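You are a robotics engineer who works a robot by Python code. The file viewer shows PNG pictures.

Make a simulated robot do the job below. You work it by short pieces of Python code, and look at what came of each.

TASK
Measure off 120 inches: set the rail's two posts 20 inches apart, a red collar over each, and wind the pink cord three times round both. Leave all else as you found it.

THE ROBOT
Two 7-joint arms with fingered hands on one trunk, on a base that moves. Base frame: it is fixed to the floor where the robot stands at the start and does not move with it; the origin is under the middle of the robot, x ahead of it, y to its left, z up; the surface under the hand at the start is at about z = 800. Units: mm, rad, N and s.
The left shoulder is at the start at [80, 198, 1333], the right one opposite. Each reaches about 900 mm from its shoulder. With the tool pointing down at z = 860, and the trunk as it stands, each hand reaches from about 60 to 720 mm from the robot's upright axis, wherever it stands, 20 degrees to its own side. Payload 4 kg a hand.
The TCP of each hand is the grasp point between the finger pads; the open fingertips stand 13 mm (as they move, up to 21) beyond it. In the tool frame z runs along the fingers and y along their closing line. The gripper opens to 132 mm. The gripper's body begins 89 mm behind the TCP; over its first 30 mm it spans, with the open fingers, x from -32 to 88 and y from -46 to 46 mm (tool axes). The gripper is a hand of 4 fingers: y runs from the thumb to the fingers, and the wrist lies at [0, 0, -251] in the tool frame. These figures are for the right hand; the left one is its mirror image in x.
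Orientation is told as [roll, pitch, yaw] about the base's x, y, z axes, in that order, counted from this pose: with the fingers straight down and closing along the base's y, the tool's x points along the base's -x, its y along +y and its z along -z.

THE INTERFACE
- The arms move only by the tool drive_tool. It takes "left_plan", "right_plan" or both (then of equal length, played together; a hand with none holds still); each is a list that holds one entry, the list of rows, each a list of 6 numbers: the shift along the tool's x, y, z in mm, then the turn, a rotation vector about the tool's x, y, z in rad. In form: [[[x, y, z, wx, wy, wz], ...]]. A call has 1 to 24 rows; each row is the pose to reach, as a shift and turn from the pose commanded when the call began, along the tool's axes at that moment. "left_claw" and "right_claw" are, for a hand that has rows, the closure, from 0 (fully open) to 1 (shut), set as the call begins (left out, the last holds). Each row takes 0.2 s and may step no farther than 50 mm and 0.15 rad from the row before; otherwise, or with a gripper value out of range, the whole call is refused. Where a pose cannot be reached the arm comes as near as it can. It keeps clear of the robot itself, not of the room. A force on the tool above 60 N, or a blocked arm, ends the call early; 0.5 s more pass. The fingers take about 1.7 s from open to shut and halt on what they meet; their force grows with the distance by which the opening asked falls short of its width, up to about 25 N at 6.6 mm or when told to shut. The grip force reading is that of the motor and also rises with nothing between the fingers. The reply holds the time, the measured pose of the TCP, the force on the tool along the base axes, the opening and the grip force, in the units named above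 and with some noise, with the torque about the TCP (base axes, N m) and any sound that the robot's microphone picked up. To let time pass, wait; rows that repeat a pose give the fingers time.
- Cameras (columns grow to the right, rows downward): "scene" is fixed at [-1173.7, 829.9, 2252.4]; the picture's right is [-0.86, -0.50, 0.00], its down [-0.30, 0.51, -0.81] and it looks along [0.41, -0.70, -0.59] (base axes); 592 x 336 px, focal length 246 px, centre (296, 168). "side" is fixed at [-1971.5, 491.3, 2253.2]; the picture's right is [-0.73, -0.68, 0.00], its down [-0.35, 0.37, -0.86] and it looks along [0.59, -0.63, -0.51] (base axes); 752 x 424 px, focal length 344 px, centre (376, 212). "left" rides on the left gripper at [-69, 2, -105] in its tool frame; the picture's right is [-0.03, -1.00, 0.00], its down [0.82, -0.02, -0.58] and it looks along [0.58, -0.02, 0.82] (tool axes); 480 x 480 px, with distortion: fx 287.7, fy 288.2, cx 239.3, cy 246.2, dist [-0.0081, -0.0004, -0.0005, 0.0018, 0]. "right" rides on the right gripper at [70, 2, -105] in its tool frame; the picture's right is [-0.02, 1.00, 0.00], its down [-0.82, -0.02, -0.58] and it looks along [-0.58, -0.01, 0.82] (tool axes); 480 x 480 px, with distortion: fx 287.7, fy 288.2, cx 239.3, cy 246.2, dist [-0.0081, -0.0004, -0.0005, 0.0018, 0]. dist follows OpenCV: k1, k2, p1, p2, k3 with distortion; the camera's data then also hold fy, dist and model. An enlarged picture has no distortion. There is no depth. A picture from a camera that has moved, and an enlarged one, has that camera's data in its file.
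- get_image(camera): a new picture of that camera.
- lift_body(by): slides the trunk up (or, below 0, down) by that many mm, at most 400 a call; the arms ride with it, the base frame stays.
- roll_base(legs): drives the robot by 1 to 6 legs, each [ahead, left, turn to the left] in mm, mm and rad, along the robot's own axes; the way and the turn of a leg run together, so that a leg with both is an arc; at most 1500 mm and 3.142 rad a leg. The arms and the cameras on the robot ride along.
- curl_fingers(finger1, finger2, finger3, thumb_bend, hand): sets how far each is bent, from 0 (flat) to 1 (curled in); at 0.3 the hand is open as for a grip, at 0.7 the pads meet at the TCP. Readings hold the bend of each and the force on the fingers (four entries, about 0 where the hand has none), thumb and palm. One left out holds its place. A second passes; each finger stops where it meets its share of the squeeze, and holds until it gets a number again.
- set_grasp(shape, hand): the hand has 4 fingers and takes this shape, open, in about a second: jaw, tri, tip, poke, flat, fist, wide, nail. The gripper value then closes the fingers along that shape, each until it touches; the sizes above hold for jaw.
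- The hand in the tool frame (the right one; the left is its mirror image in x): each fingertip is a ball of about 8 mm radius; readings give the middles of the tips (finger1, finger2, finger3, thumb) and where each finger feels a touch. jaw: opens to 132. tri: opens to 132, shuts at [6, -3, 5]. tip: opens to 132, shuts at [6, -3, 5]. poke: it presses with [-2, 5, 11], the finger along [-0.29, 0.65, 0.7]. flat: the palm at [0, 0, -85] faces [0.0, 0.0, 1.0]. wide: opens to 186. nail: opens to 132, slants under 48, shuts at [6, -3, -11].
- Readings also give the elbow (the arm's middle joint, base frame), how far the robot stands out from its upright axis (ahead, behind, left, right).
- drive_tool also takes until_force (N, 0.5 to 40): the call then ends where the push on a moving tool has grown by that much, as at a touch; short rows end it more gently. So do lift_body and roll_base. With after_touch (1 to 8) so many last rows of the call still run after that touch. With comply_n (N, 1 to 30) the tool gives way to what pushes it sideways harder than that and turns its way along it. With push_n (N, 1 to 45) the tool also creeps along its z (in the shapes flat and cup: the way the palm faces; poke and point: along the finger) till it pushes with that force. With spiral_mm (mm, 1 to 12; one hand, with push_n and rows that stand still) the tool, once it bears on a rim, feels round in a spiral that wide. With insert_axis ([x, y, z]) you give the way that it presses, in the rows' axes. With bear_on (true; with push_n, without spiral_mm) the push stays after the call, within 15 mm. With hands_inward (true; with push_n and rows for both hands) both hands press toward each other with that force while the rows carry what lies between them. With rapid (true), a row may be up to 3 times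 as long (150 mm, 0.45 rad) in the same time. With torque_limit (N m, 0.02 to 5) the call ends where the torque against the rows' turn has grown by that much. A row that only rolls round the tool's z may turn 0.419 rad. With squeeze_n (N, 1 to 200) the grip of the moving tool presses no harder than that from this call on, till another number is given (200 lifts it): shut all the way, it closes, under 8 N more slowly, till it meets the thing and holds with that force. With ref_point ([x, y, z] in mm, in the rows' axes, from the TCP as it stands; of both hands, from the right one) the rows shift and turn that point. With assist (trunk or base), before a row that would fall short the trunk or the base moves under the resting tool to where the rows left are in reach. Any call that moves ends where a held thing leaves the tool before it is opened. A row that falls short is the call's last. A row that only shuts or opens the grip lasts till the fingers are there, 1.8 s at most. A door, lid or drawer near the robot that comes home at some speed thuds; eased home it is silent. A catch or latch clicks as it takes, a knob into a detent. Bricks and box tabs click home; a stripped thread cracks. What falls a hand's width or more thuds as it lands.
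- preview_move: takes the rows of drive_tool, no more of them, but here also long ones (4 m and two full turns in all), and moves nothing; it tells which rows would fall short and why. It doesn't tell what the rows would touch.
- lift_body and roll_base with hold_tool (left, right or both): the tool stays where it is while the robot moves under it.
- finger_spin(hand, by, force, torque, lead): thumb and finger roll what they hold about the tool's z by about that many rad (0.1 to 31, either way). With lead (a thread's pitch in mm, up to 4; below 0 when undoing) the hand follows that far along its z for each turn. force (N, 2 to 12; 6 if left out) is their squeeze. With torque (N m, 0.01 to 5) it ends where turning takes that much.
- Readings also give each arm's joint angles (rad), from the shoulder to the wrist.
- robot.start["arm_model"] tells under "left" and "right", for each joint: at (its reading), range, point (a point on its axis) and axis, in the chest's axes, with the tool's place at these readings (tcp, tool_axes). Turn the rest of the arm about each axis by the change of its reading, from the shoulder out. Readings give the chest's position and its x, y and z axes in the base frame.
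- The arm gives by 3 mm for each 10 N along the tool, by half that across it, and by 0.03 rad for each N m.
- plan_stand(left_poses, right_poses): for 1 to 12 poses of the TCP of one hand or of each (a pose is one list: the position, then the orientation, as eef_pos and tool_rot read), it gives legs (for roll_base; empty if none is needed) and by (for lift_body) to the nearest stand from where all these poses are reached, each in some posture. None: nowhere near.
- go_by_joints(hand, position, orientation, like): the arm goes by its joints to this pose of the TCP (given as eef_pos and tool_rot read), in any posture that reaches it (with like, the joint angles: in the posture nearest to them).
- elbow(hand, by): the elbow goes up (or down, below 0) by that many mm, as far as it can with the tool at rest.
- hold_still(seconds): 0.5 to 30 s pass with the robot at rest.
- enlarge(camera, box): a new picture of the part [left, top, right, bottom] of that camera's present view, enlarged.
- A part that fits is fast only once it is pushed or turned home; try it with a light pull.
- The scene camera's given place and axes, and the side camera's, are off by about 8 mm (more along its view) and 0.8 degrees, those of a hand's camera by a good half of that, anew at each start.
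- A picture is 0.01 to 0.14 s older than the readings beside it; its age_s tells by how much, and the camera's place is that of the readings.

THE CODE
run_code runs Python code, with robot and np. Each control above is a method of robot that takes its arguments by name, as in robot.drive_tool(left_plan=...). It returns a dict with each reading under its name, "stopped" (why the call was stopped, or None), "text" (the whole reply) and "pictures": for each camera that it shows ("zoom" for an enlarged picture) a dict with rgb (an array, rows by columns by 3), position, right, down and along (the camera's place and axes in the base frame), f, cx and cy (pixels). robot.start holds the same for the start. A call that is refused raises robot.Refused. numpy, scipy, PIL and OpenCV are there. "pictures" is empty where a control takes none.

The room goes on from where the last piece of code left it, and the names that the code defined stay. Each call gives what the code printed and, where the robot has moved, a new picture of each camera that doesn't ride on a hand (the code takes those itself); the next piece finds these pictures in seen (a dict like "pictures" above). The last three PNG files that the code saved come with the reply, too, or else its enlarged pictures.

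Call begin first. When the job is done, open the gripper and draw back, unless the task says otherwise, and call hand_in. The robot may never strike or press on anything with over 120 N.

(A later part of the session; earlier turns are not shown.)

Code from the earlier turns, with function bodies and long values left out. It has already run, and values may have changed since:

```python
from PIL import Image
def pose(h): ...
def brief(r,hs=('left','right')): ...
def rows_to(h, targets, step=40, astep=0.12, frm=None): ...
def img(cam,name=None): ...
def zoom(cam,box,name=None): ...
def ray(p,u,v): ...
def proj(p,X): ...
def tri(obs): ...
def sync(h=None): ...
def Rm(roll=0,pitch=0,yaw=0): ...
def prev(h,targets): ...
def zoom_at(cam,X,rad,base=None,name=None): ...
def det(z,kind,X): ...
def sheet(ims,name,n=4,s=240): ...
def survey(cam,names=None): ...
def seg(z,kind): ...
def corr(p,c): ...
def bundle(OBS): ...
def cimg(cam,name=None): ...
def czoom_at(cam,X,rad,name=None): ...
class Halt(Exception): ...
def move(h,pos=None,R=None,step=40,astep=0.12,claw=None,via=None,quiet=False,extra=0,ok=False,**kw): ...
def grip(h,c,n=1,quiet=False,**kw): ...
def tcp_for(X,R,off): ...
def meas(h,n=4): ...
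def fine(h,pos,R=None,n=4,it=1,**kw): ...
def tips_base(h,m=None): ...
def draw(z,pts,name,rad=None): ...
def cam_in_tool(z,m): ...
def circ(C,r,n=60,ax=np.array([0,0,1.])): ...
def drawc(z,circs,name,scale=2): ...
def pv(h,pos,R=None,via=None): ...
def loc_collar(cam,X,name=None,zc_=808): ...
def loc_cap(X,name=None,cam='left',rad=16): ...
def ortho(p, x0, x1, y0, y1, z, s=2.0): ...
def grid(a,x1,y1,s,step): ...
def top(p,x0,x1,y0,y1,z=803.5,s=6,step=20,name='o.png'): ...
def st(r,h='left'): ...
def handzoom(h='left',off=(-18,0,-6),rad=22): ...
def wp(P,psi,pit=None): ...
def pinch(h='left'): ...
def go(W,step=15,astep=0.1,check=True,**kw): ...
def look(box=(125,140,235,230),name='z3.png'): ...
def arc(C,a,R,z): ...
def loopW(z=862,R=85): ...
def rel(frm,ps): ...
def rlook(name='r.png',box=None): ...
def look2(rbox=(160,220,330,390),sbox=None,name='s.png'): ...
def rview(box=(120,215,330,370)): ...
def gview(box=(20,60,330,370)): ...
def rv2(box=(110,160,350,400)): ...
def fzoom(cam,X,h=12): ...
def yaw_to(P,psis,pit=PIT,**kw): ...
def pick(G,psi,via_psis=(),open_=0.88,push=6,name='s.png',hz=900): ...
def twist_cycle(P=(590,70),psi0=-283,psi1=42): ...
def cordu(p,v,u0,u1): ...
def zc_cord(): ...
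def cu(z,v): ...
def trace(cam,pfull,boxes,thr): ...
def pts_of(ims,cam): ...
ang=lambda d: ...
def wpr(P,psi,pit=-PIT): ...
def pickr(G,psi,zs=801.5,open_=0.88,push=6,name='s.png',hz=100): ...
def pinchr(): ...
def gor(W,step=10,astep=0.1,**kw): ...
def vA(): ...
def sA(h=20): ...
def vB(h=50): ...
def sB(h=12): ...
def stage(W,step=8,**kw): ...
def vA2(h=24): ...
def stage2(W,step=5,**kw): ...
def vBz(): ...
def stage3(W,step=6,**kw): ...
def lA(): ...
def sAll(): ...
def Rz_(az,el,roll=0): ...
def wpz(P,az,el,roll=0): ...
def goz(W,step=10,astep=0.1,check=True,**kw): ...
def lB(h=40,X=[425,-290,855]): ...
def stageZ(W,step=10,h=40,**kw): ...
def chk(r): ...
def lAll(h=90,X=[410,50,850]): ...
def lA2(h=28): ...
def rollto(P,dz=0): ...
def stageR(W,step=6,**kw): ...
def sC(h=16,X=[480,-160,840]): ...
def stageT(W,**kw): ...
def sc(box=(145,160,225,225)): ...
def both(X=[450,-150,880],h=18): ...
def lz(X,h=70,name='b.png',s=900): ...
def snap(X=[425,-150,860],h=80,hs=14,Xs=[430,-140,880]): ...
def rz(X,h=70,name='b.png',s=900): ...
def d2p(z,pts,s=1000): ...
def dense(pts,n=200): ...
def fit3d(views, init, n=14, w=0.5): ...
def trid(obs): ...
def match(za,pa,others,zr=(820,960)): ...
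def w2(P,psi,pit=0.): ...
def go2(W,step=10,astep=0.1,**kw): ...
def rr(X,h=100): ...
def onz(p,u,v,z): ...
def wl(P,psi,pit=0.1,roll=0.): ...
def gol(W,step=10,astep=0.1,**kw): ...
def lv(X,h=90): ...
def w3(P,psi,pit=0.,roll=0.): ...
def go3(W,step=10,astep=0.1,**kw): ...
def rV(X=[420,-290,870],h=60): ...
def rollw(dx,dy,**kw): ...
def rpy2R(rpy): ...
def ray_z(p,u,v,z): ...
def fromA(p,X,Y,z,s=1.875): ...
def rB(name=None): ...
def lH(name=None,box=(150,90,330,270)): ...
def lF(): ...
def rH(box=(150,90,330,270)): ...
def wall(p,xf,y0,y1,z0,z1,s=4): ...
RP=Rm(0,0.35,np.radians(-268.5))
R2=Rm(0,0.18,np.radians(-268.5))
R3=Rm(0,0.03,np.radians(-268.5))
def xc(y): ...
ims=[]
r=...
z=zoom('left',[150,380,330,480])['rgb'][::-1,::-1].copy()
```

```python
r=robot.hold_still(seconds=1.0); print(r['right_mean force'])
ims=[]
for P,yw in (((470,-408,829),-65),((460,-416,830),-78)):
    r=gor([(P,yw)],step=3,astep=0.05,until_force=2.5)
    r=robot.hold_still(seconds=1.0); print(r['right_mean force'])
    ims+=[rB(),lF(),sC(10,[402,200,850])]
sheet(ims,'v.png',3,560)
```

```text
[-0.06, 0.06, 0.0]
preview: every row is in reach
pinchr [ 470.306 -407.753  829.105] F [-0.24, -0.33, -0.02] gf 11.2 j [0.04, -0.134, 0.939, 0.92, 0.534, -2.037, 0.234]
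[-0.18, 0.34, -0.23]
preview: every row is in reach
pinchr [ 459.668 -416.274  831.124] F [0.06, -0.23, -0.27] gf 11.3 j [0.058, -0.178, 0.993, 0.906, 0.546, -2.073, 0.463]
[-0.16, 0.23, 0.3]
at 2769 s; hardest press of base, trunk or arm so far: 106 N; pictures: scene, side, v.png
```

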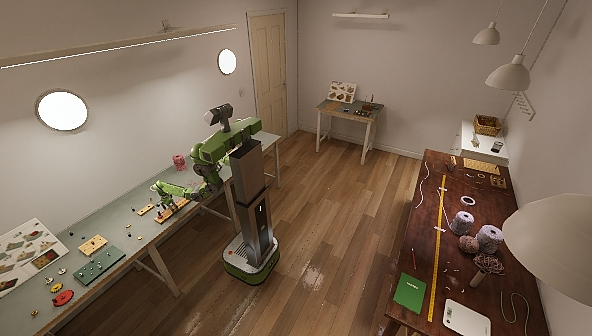

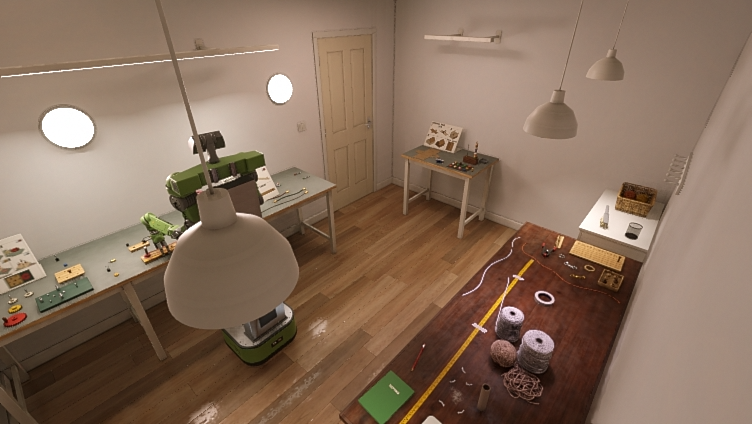

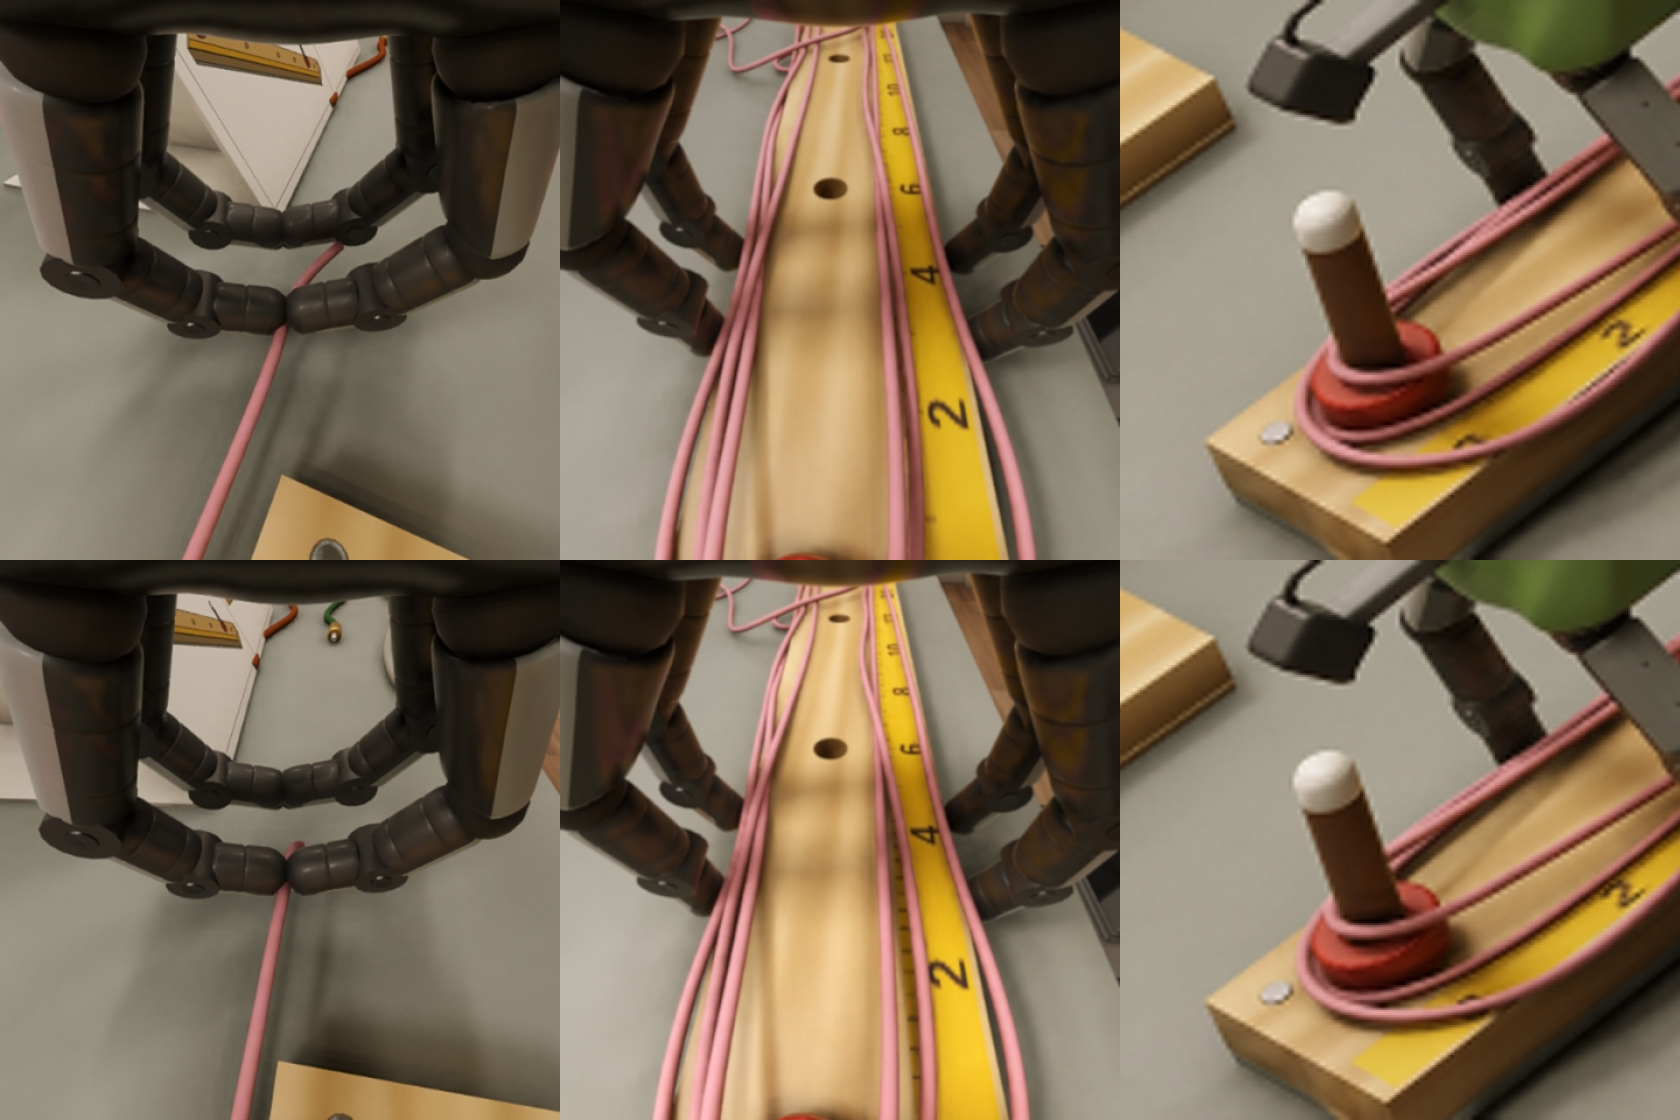

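```python
ims=[]
for P,yw in (((456,-422,831),-83),((453,-428,831),-86)):
    r=gor([(P,yw)],step=2,astep=0.04,until_force=2.0)
    r=robot.hold_still(seconds=2.0); print(r['right_mean force'])
    ims+=[rB(),lF(),sC(10,[402,200,850])]
sheet(ims,'v.png',3,560)
```

```text
preview: every row is in reach
pinchr [ 456.269 -423.084  832.324] F [0.09, -0.27, -0.38] gf 11.7 j [0.072, -0.188, 1.014, 0.894, 0.553, -2.091, 0.548]
[-0.15, -0.03, -0.03]
preview: every row is in reach
pinchr [ 453.432 -429.592  830.943] F [0.43, 0.32, 0.08] gf 11.4 j [0.086, -0.197, 1.023, 0.89, 0.557, -2.098, 0.586]
[-0.26, 0.08, -0.07]
at 2776 s; hardest press of base, trunk or arm so far: 106 N; pictures: scene, side, v.png
```

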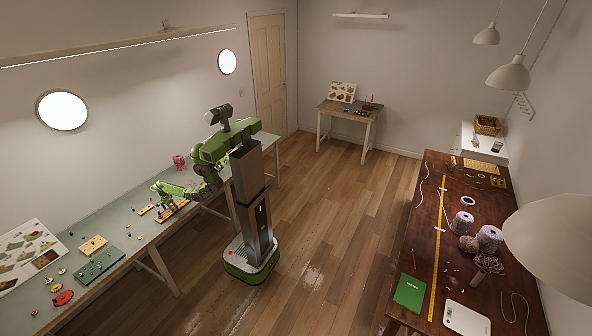

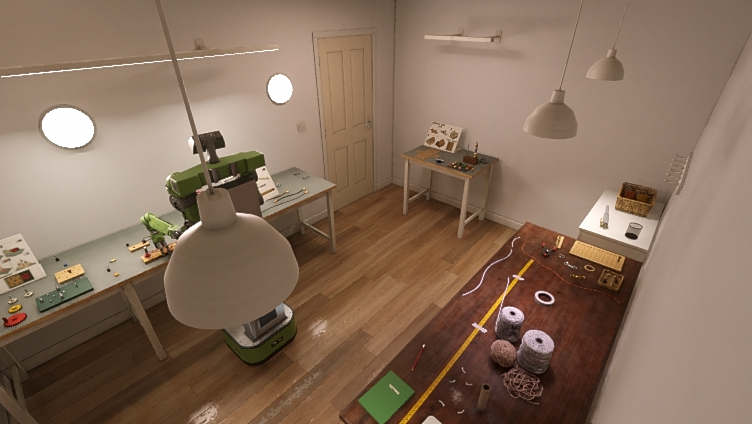

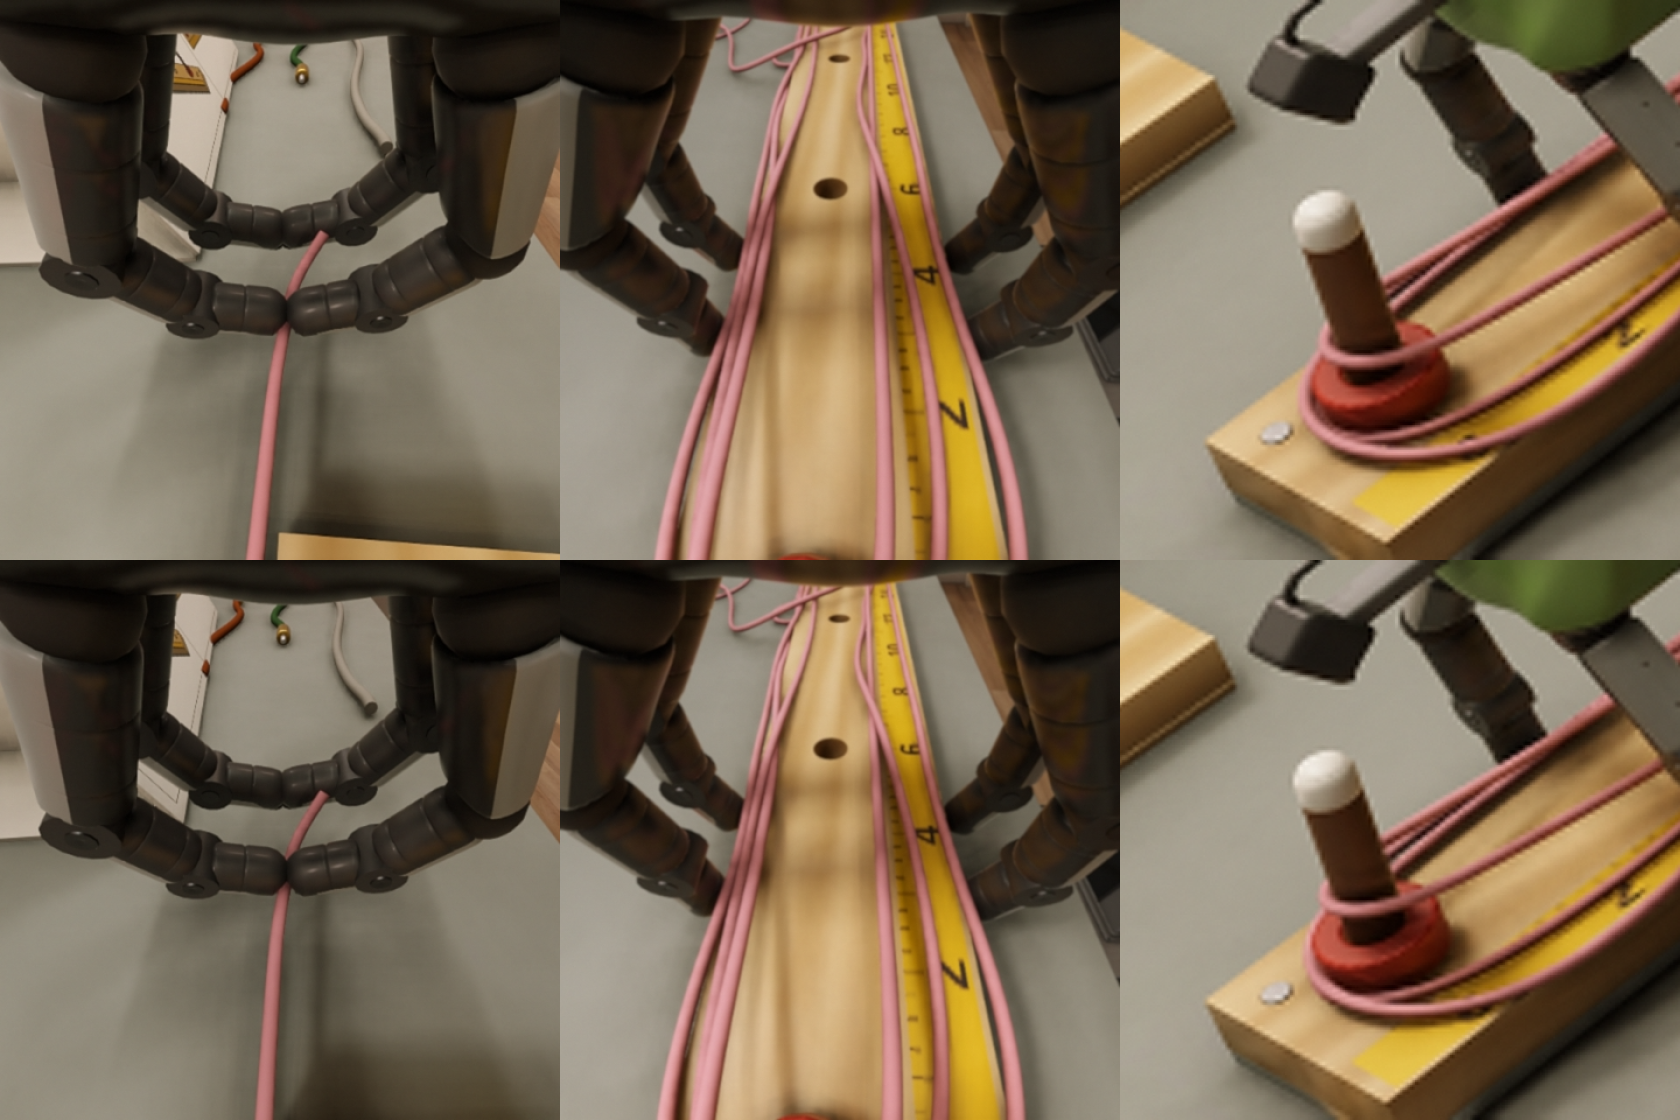

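```python
r=gor([((454,-423,829),-85)],step=2,astep=0.04,until_force=2.0)
r=robot.hold_still(seconds=1.5); print(r['right_mean force'])
seen['side']=robot.get_image(camera='side')['pictures']['side']
sheet([rB(),lF(),sC(10,[402,200,850]),sB(),fzoom('side',[417,-280,850],14),fzoom('side',[402,227,850],10)],'v.png',3,560)
```

```text
preview: every row is in reach
pinchr [ 454.575 -423.509  828.129] F [0.13, 0.08, -0.01] gf 10.9 j [0.072, -0.195, 1.016, 0.892, 0.546, -2.086, 0.579]
[-0.04, -0.12, -0.18]
at 2779 s; hardest press of base, trunk or arm so far: 106 N; pictures: scene, side, v.png
```

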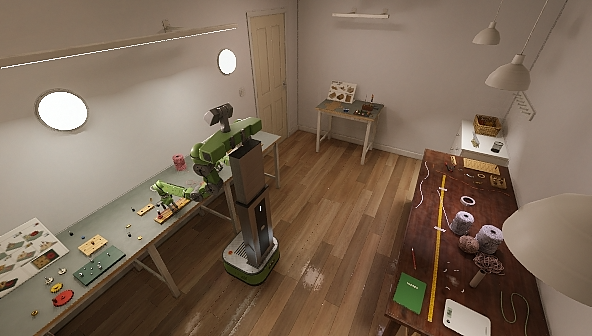

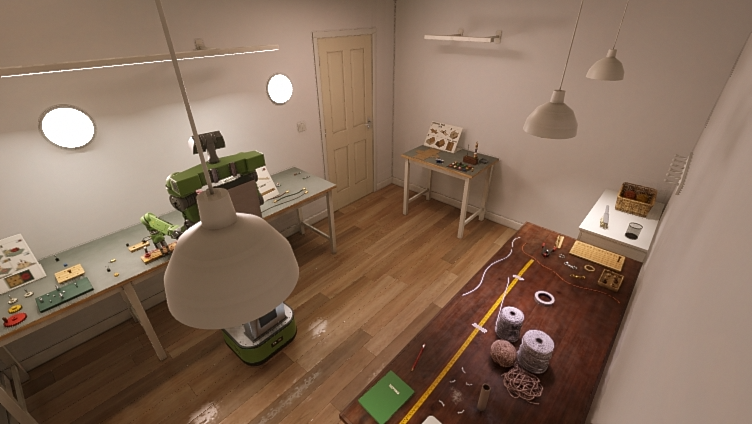

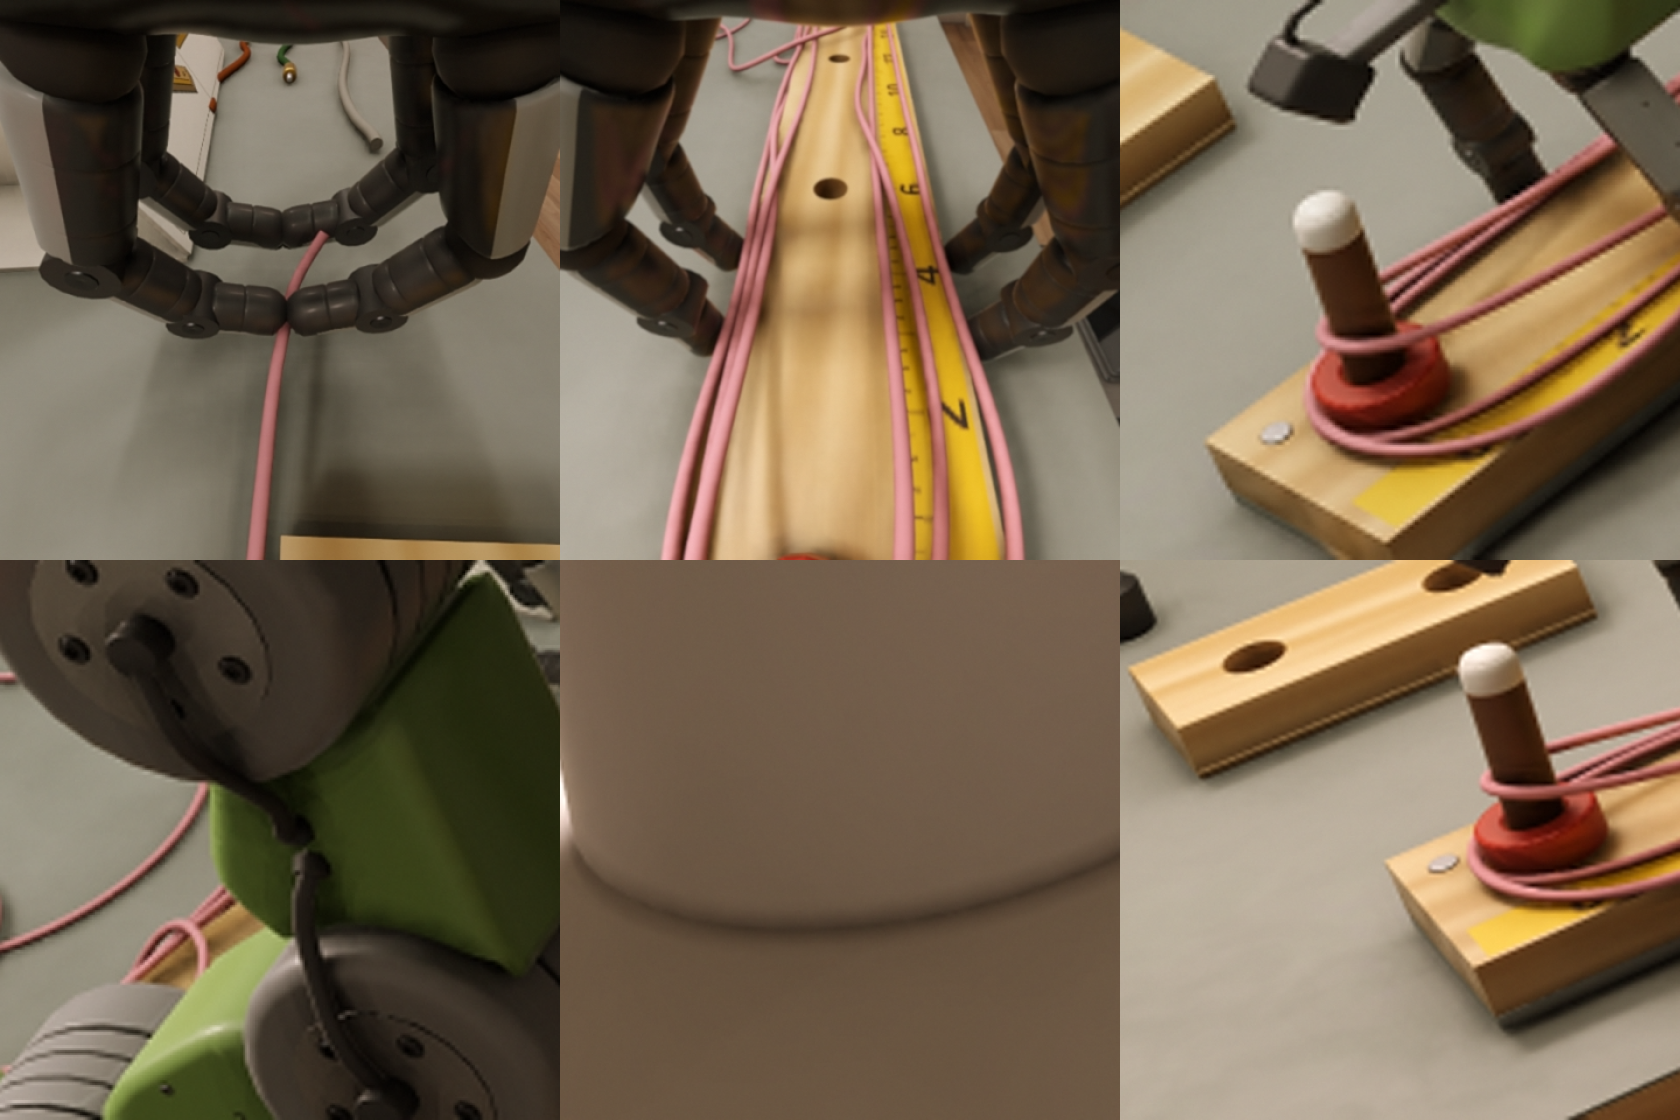

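```python
def sdA(h=10):
    seen['side']=robot.get_image(camera='side')['pictures']['side']; return fzoom('side',[402,210,850],h)
r=grip('left',0.50,n=2,quiet=True,squeeze_n=2)
ims=[]
for z in (836,842):
    r=move('left',[xc(132),132,z],R3,step=1.5,extra=3,quiet=True,until_force=5,ok=True); print(z,r['left_eef_pos'],r['left_fingertips'],r['left_finger forces'],r['left_force'])
    ims+=[lF(),sdA(),sC(10,[402,200,850])]
sheet(ims,'v.png',3,560)
```

```text
836 [399.4, 132.6, 836.7] [[-18.6, 43.6, 4.9], [17.6, 40.0, 4.7], [18.5, -39.7, 2.5], [-18.5, -43.9, 5.3]] [1.7, 1.0, 1.0, 0.0, 1.5, 0.0] [-0.2, -0.3, 2.3]
STOP stopped in row 5 (left hand): the held thing left the tool; the commanded pose is now the measured one
t 2783.1 stopped stopped in row 5 (left hand): the held thing left the tool; the commanded pose is now the measured one
  left pos [398.1, 131.2, 842.9] rot [-0.002, 0.031, 1.598] F [0.2, -0.2, 0.4] T [0.0, 0.0, 0.02] w 69.1 gf 2.4
842 [398.1, 131.2, 842.9] [[-17.6, 38.7, 2.0], [18.1, 38.1, 3.3], [17.5, -38.0, 0.6], [-18.3, -40.5, 3.9]] [0.0, 0.1, 0.0, 0.0, 0.1, 0.0] [0.2, -0.2, 0.4]
at 2783 s; hardest press of base, trunk or arm so far: 106 N; pictures: scene, side, v.png
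```

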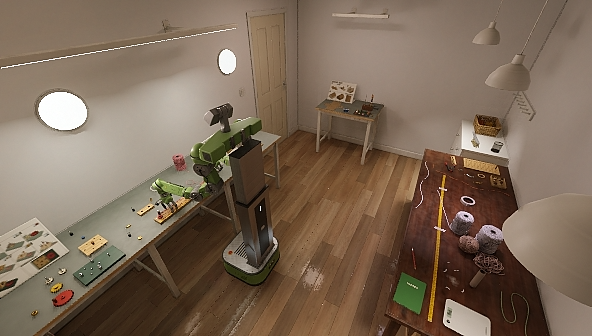

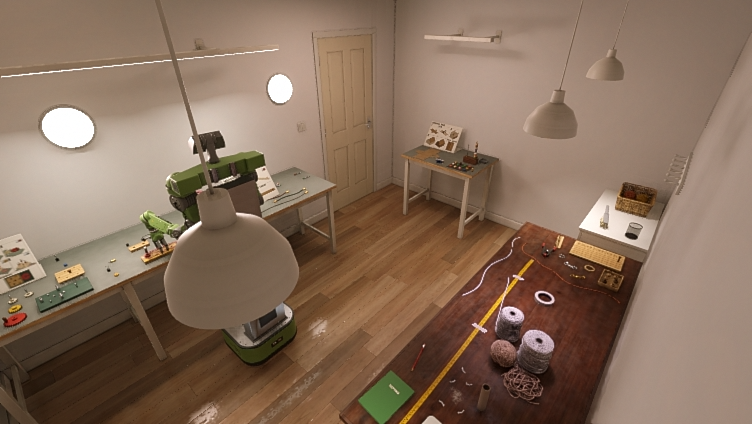

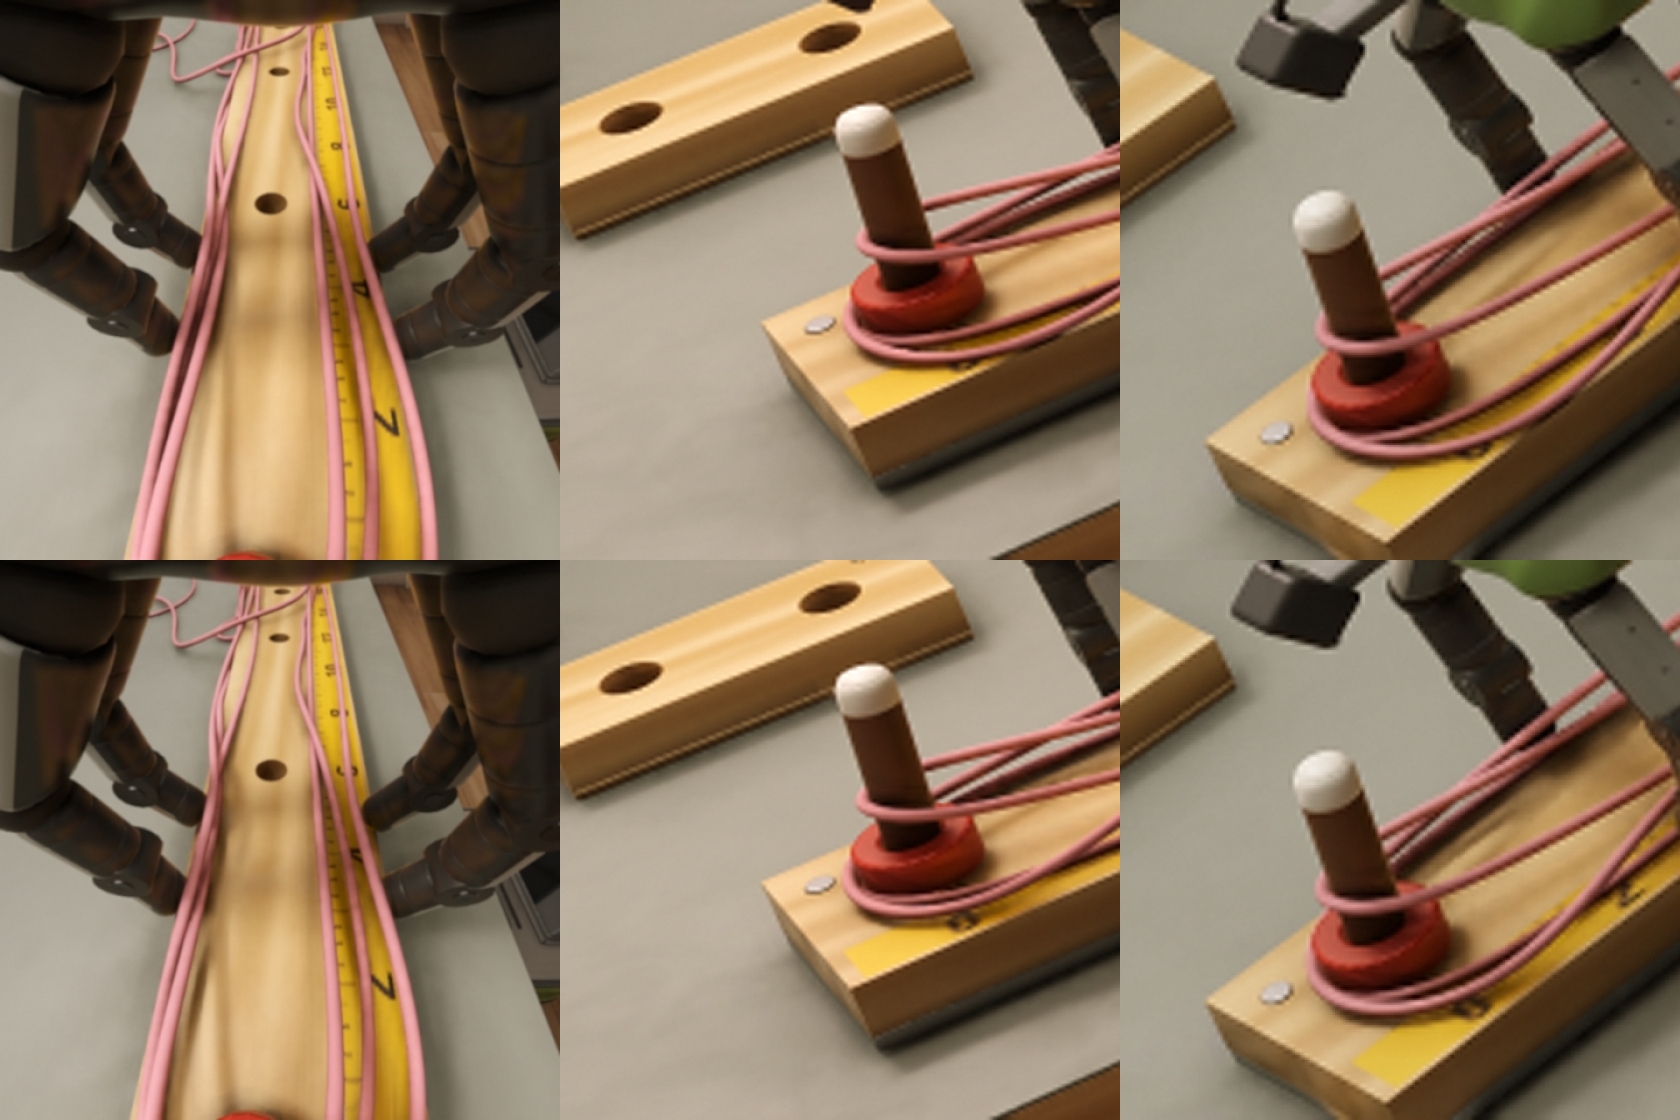

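```python
ims=[]
for c in (0.55,0.59,0.63):
    r=grip('left',c,n=3,quiet=True,squeeze_n=4)
    tz=np.array(r['left_fingertips'])[:,2].max()
    z=826.5+2.0+8+0.6+tz
    r=move('left',[xc(132),132,z],R3,step=2,extra=1,until_force=2.5,ok=True,quiet=True); print(z,r['left_fingertips'],r['left_finger forces'],r['left_force'],r['left_grip_width'])
    if c>0.56: ims+=[lF(),sdA(),sC(10,[402,200,850])]
sheet(ims,'v.png',3,560)
```

```text
839.1 [[-18.5, 33.3, -4.5], [18.4, 33.0, -4.3], [18.4, -31.5, -5.5], [-16.7, -34.9, -3.4]] [0.0, 0.1, 0.0, 0.0, 0.0, 0.0] [0.0, 0.7, -0.5] 56.7
829.6 [[-17.7, 31.3, -11.6], [18.9, 30.6, -10.2], [18.7, -30.8, -11.1], [-18.4, -31.3, -10.0]] [0.0, 0.0, 0.0, 0.0, 0.0, 0.0] [0.4, -0.7, -0.6] 47.2
827.4 [[-18.0, 31.7, -11.2], [17.4, 32.2, -9.7], [18.4, -31.9, -10.6], [-17.8, -32.6, -9.1]] [0.0, 0.0, 0.0, 0.0, 0.0, 0.1] [-1.1, -0.7, 1.2] 48.7
at 2789 s; hardest press of base, trunk or arm so far: 106 N; pictures: scene, side, v.png
```

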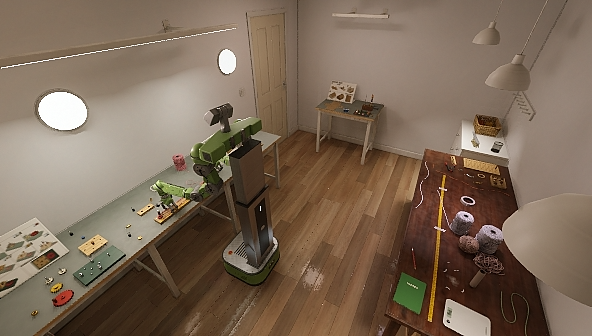

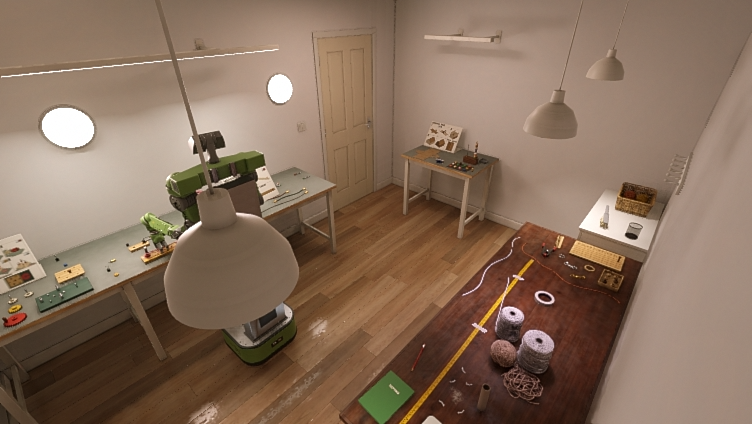

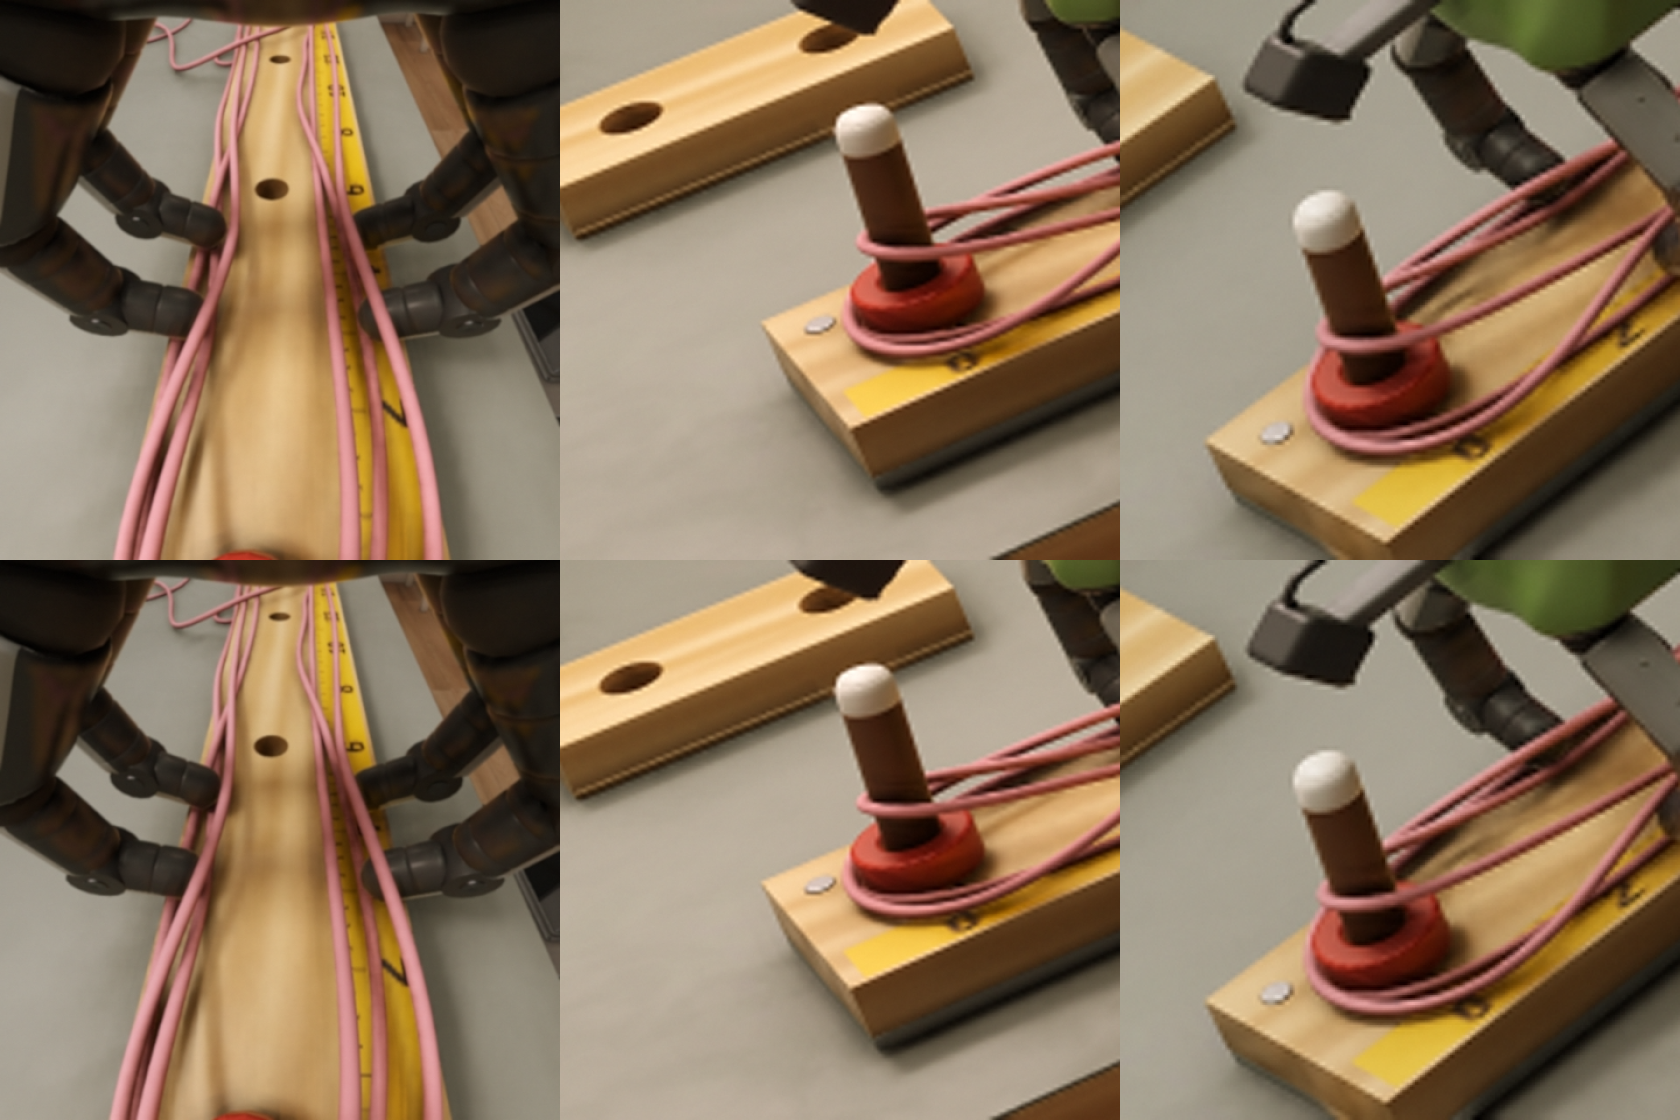

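```python
ims=[]
r=move('left',[xc(132),132,830],R3,step=2,extra=1,until_force=2.5,ok=True,quiet=True)
for y in (95,55):
    r=move('left',[xc(y),y,830],R3,step=4,extra=1,until_force=2.5,ok=True,quiet=True); print(y,r['left_fingertips'],r['left_finger forces'],r['left_force'],r['left_grip_width'])
    ims+=[lF(),sdA(14),sC(16,[402,150,850])]
sheet(ims,'v.png',3,560)
```

```text
95 [[-18.0, 33.6, -9.8], [17.4, 32.2, -9.7], [18.4, -31.9, -10.6], [-17.8, -31.0, -10.6]] [0.0, 0.0, 0.1, 0.0, 0.0, 0.0] [0.6, 0.3, 0.7] 48.9
55 [[-18.0, 33.6, -9.8], [17.4, 32.2, -9.7], [18.3, -33.3, -10.6], [-17.9, -32.0, -10.8]] [0.1, 0.0, 0.0, 0.0, 0.0, 0.0] [0.1, -0.5, 0.1] 49.4
at 2795 s; hardest press of base, trunk or arm so far: 106 N; pictures: scene, side, v.png
```

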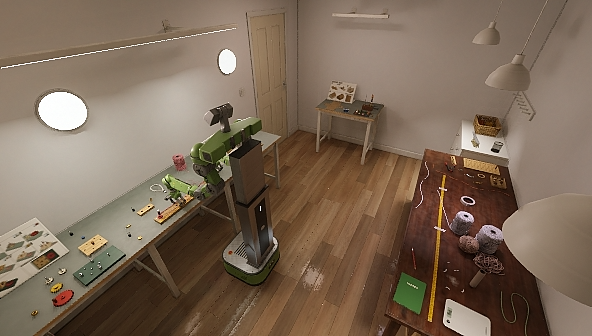

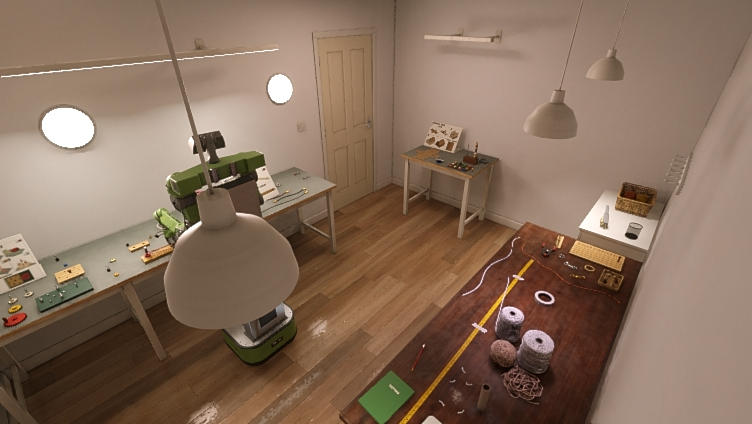

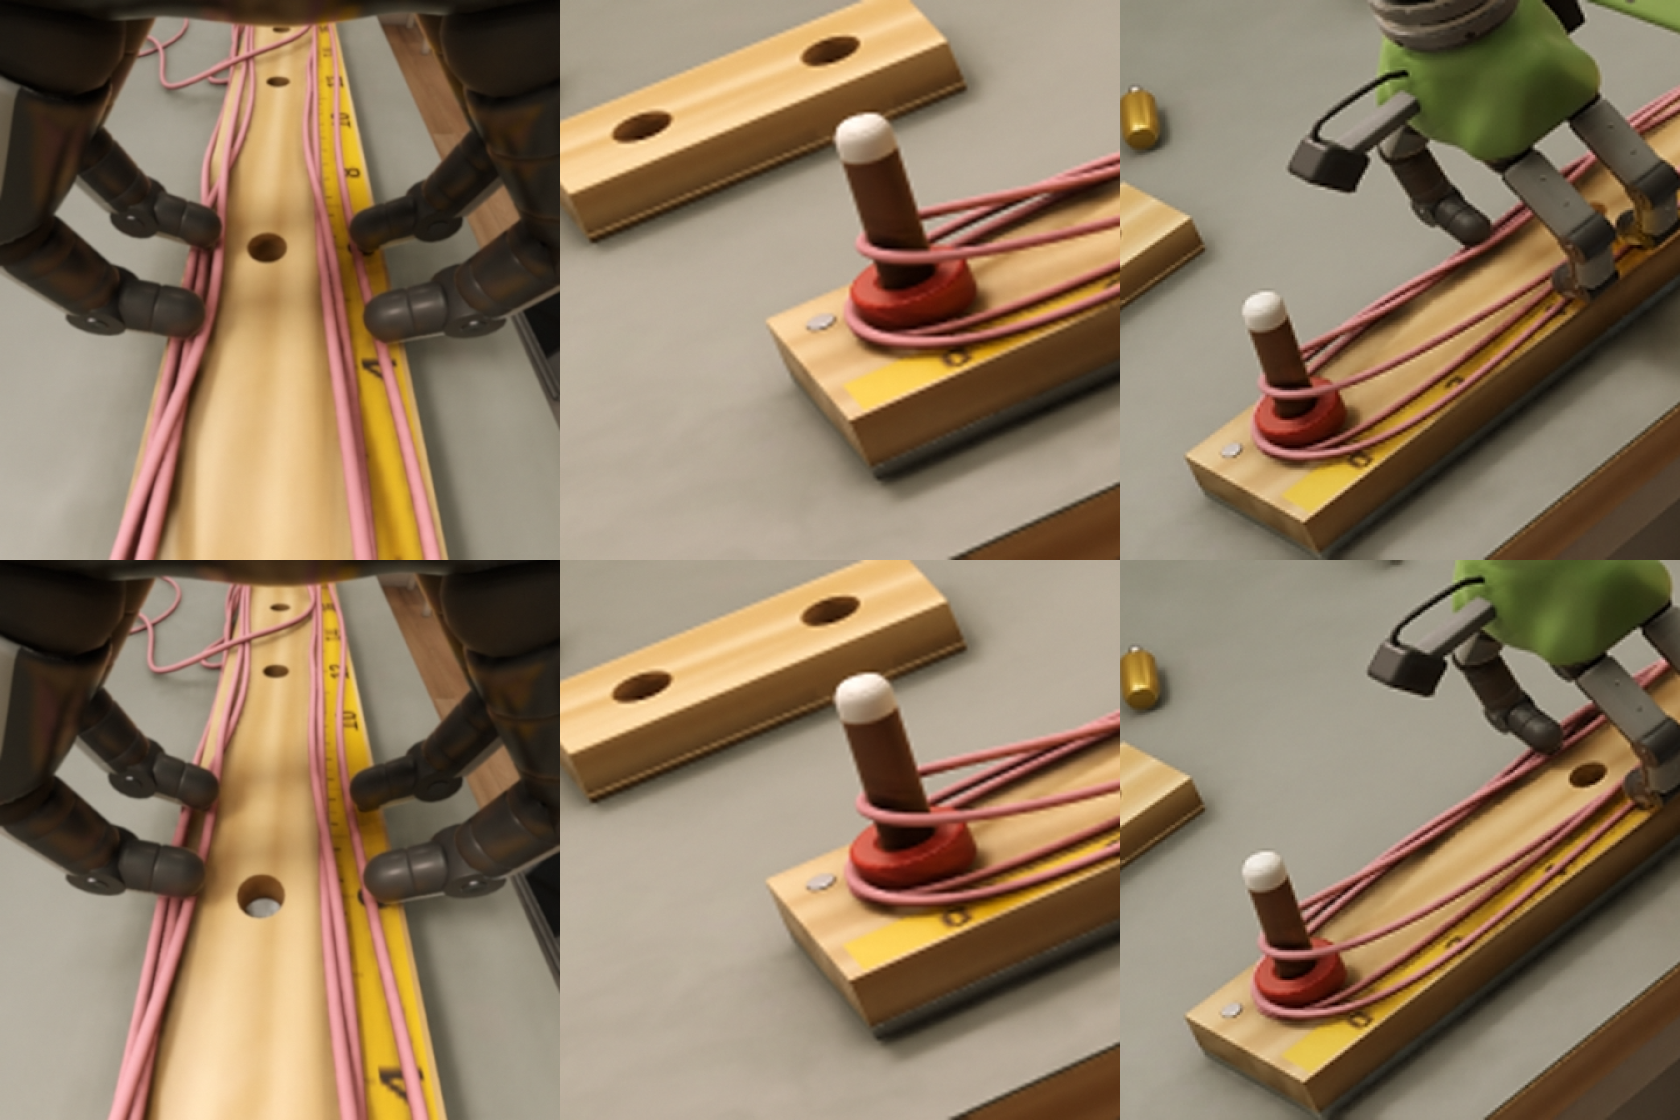

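```python
r=move('left',[xc(55),55,880],R3,step=5,extra=1,quiet=True,squeeze_n=200); ims=[lF()]
r=go([([450,-40,940],-268.5,0.25)],step=20,claw=0.1); chk(r)
ims+=[lF(),lAll(110,[440,-190,825]),sdA(14),sC(16,[402,150,850]),rB()]
sheet(ims,'v.png',3,600)
```

```text
preview: every row is in reach
pinch [451.083 -38.375 938.894] F [0.35, -0.32, 0.48] [0.4, 0.8, 0.1] gf 0.1 j [-0.042, -0.176, 1.3, 0.782, 1.192, -2.421, -2.114]
[-0.042, -0.176, 1.3, 0.782, 1.192, -2.421, -2.114] [0.072, -0.197, 1.018, 0.894, 0.546, -2.086, 0.579] ['hardest press of base, trunk or arm so far: 106 N', 'stops so far: 3']
at 2800 s; hardest press of base, trunk or arm so far: 106 N; pictures: scene, side, v.png
```

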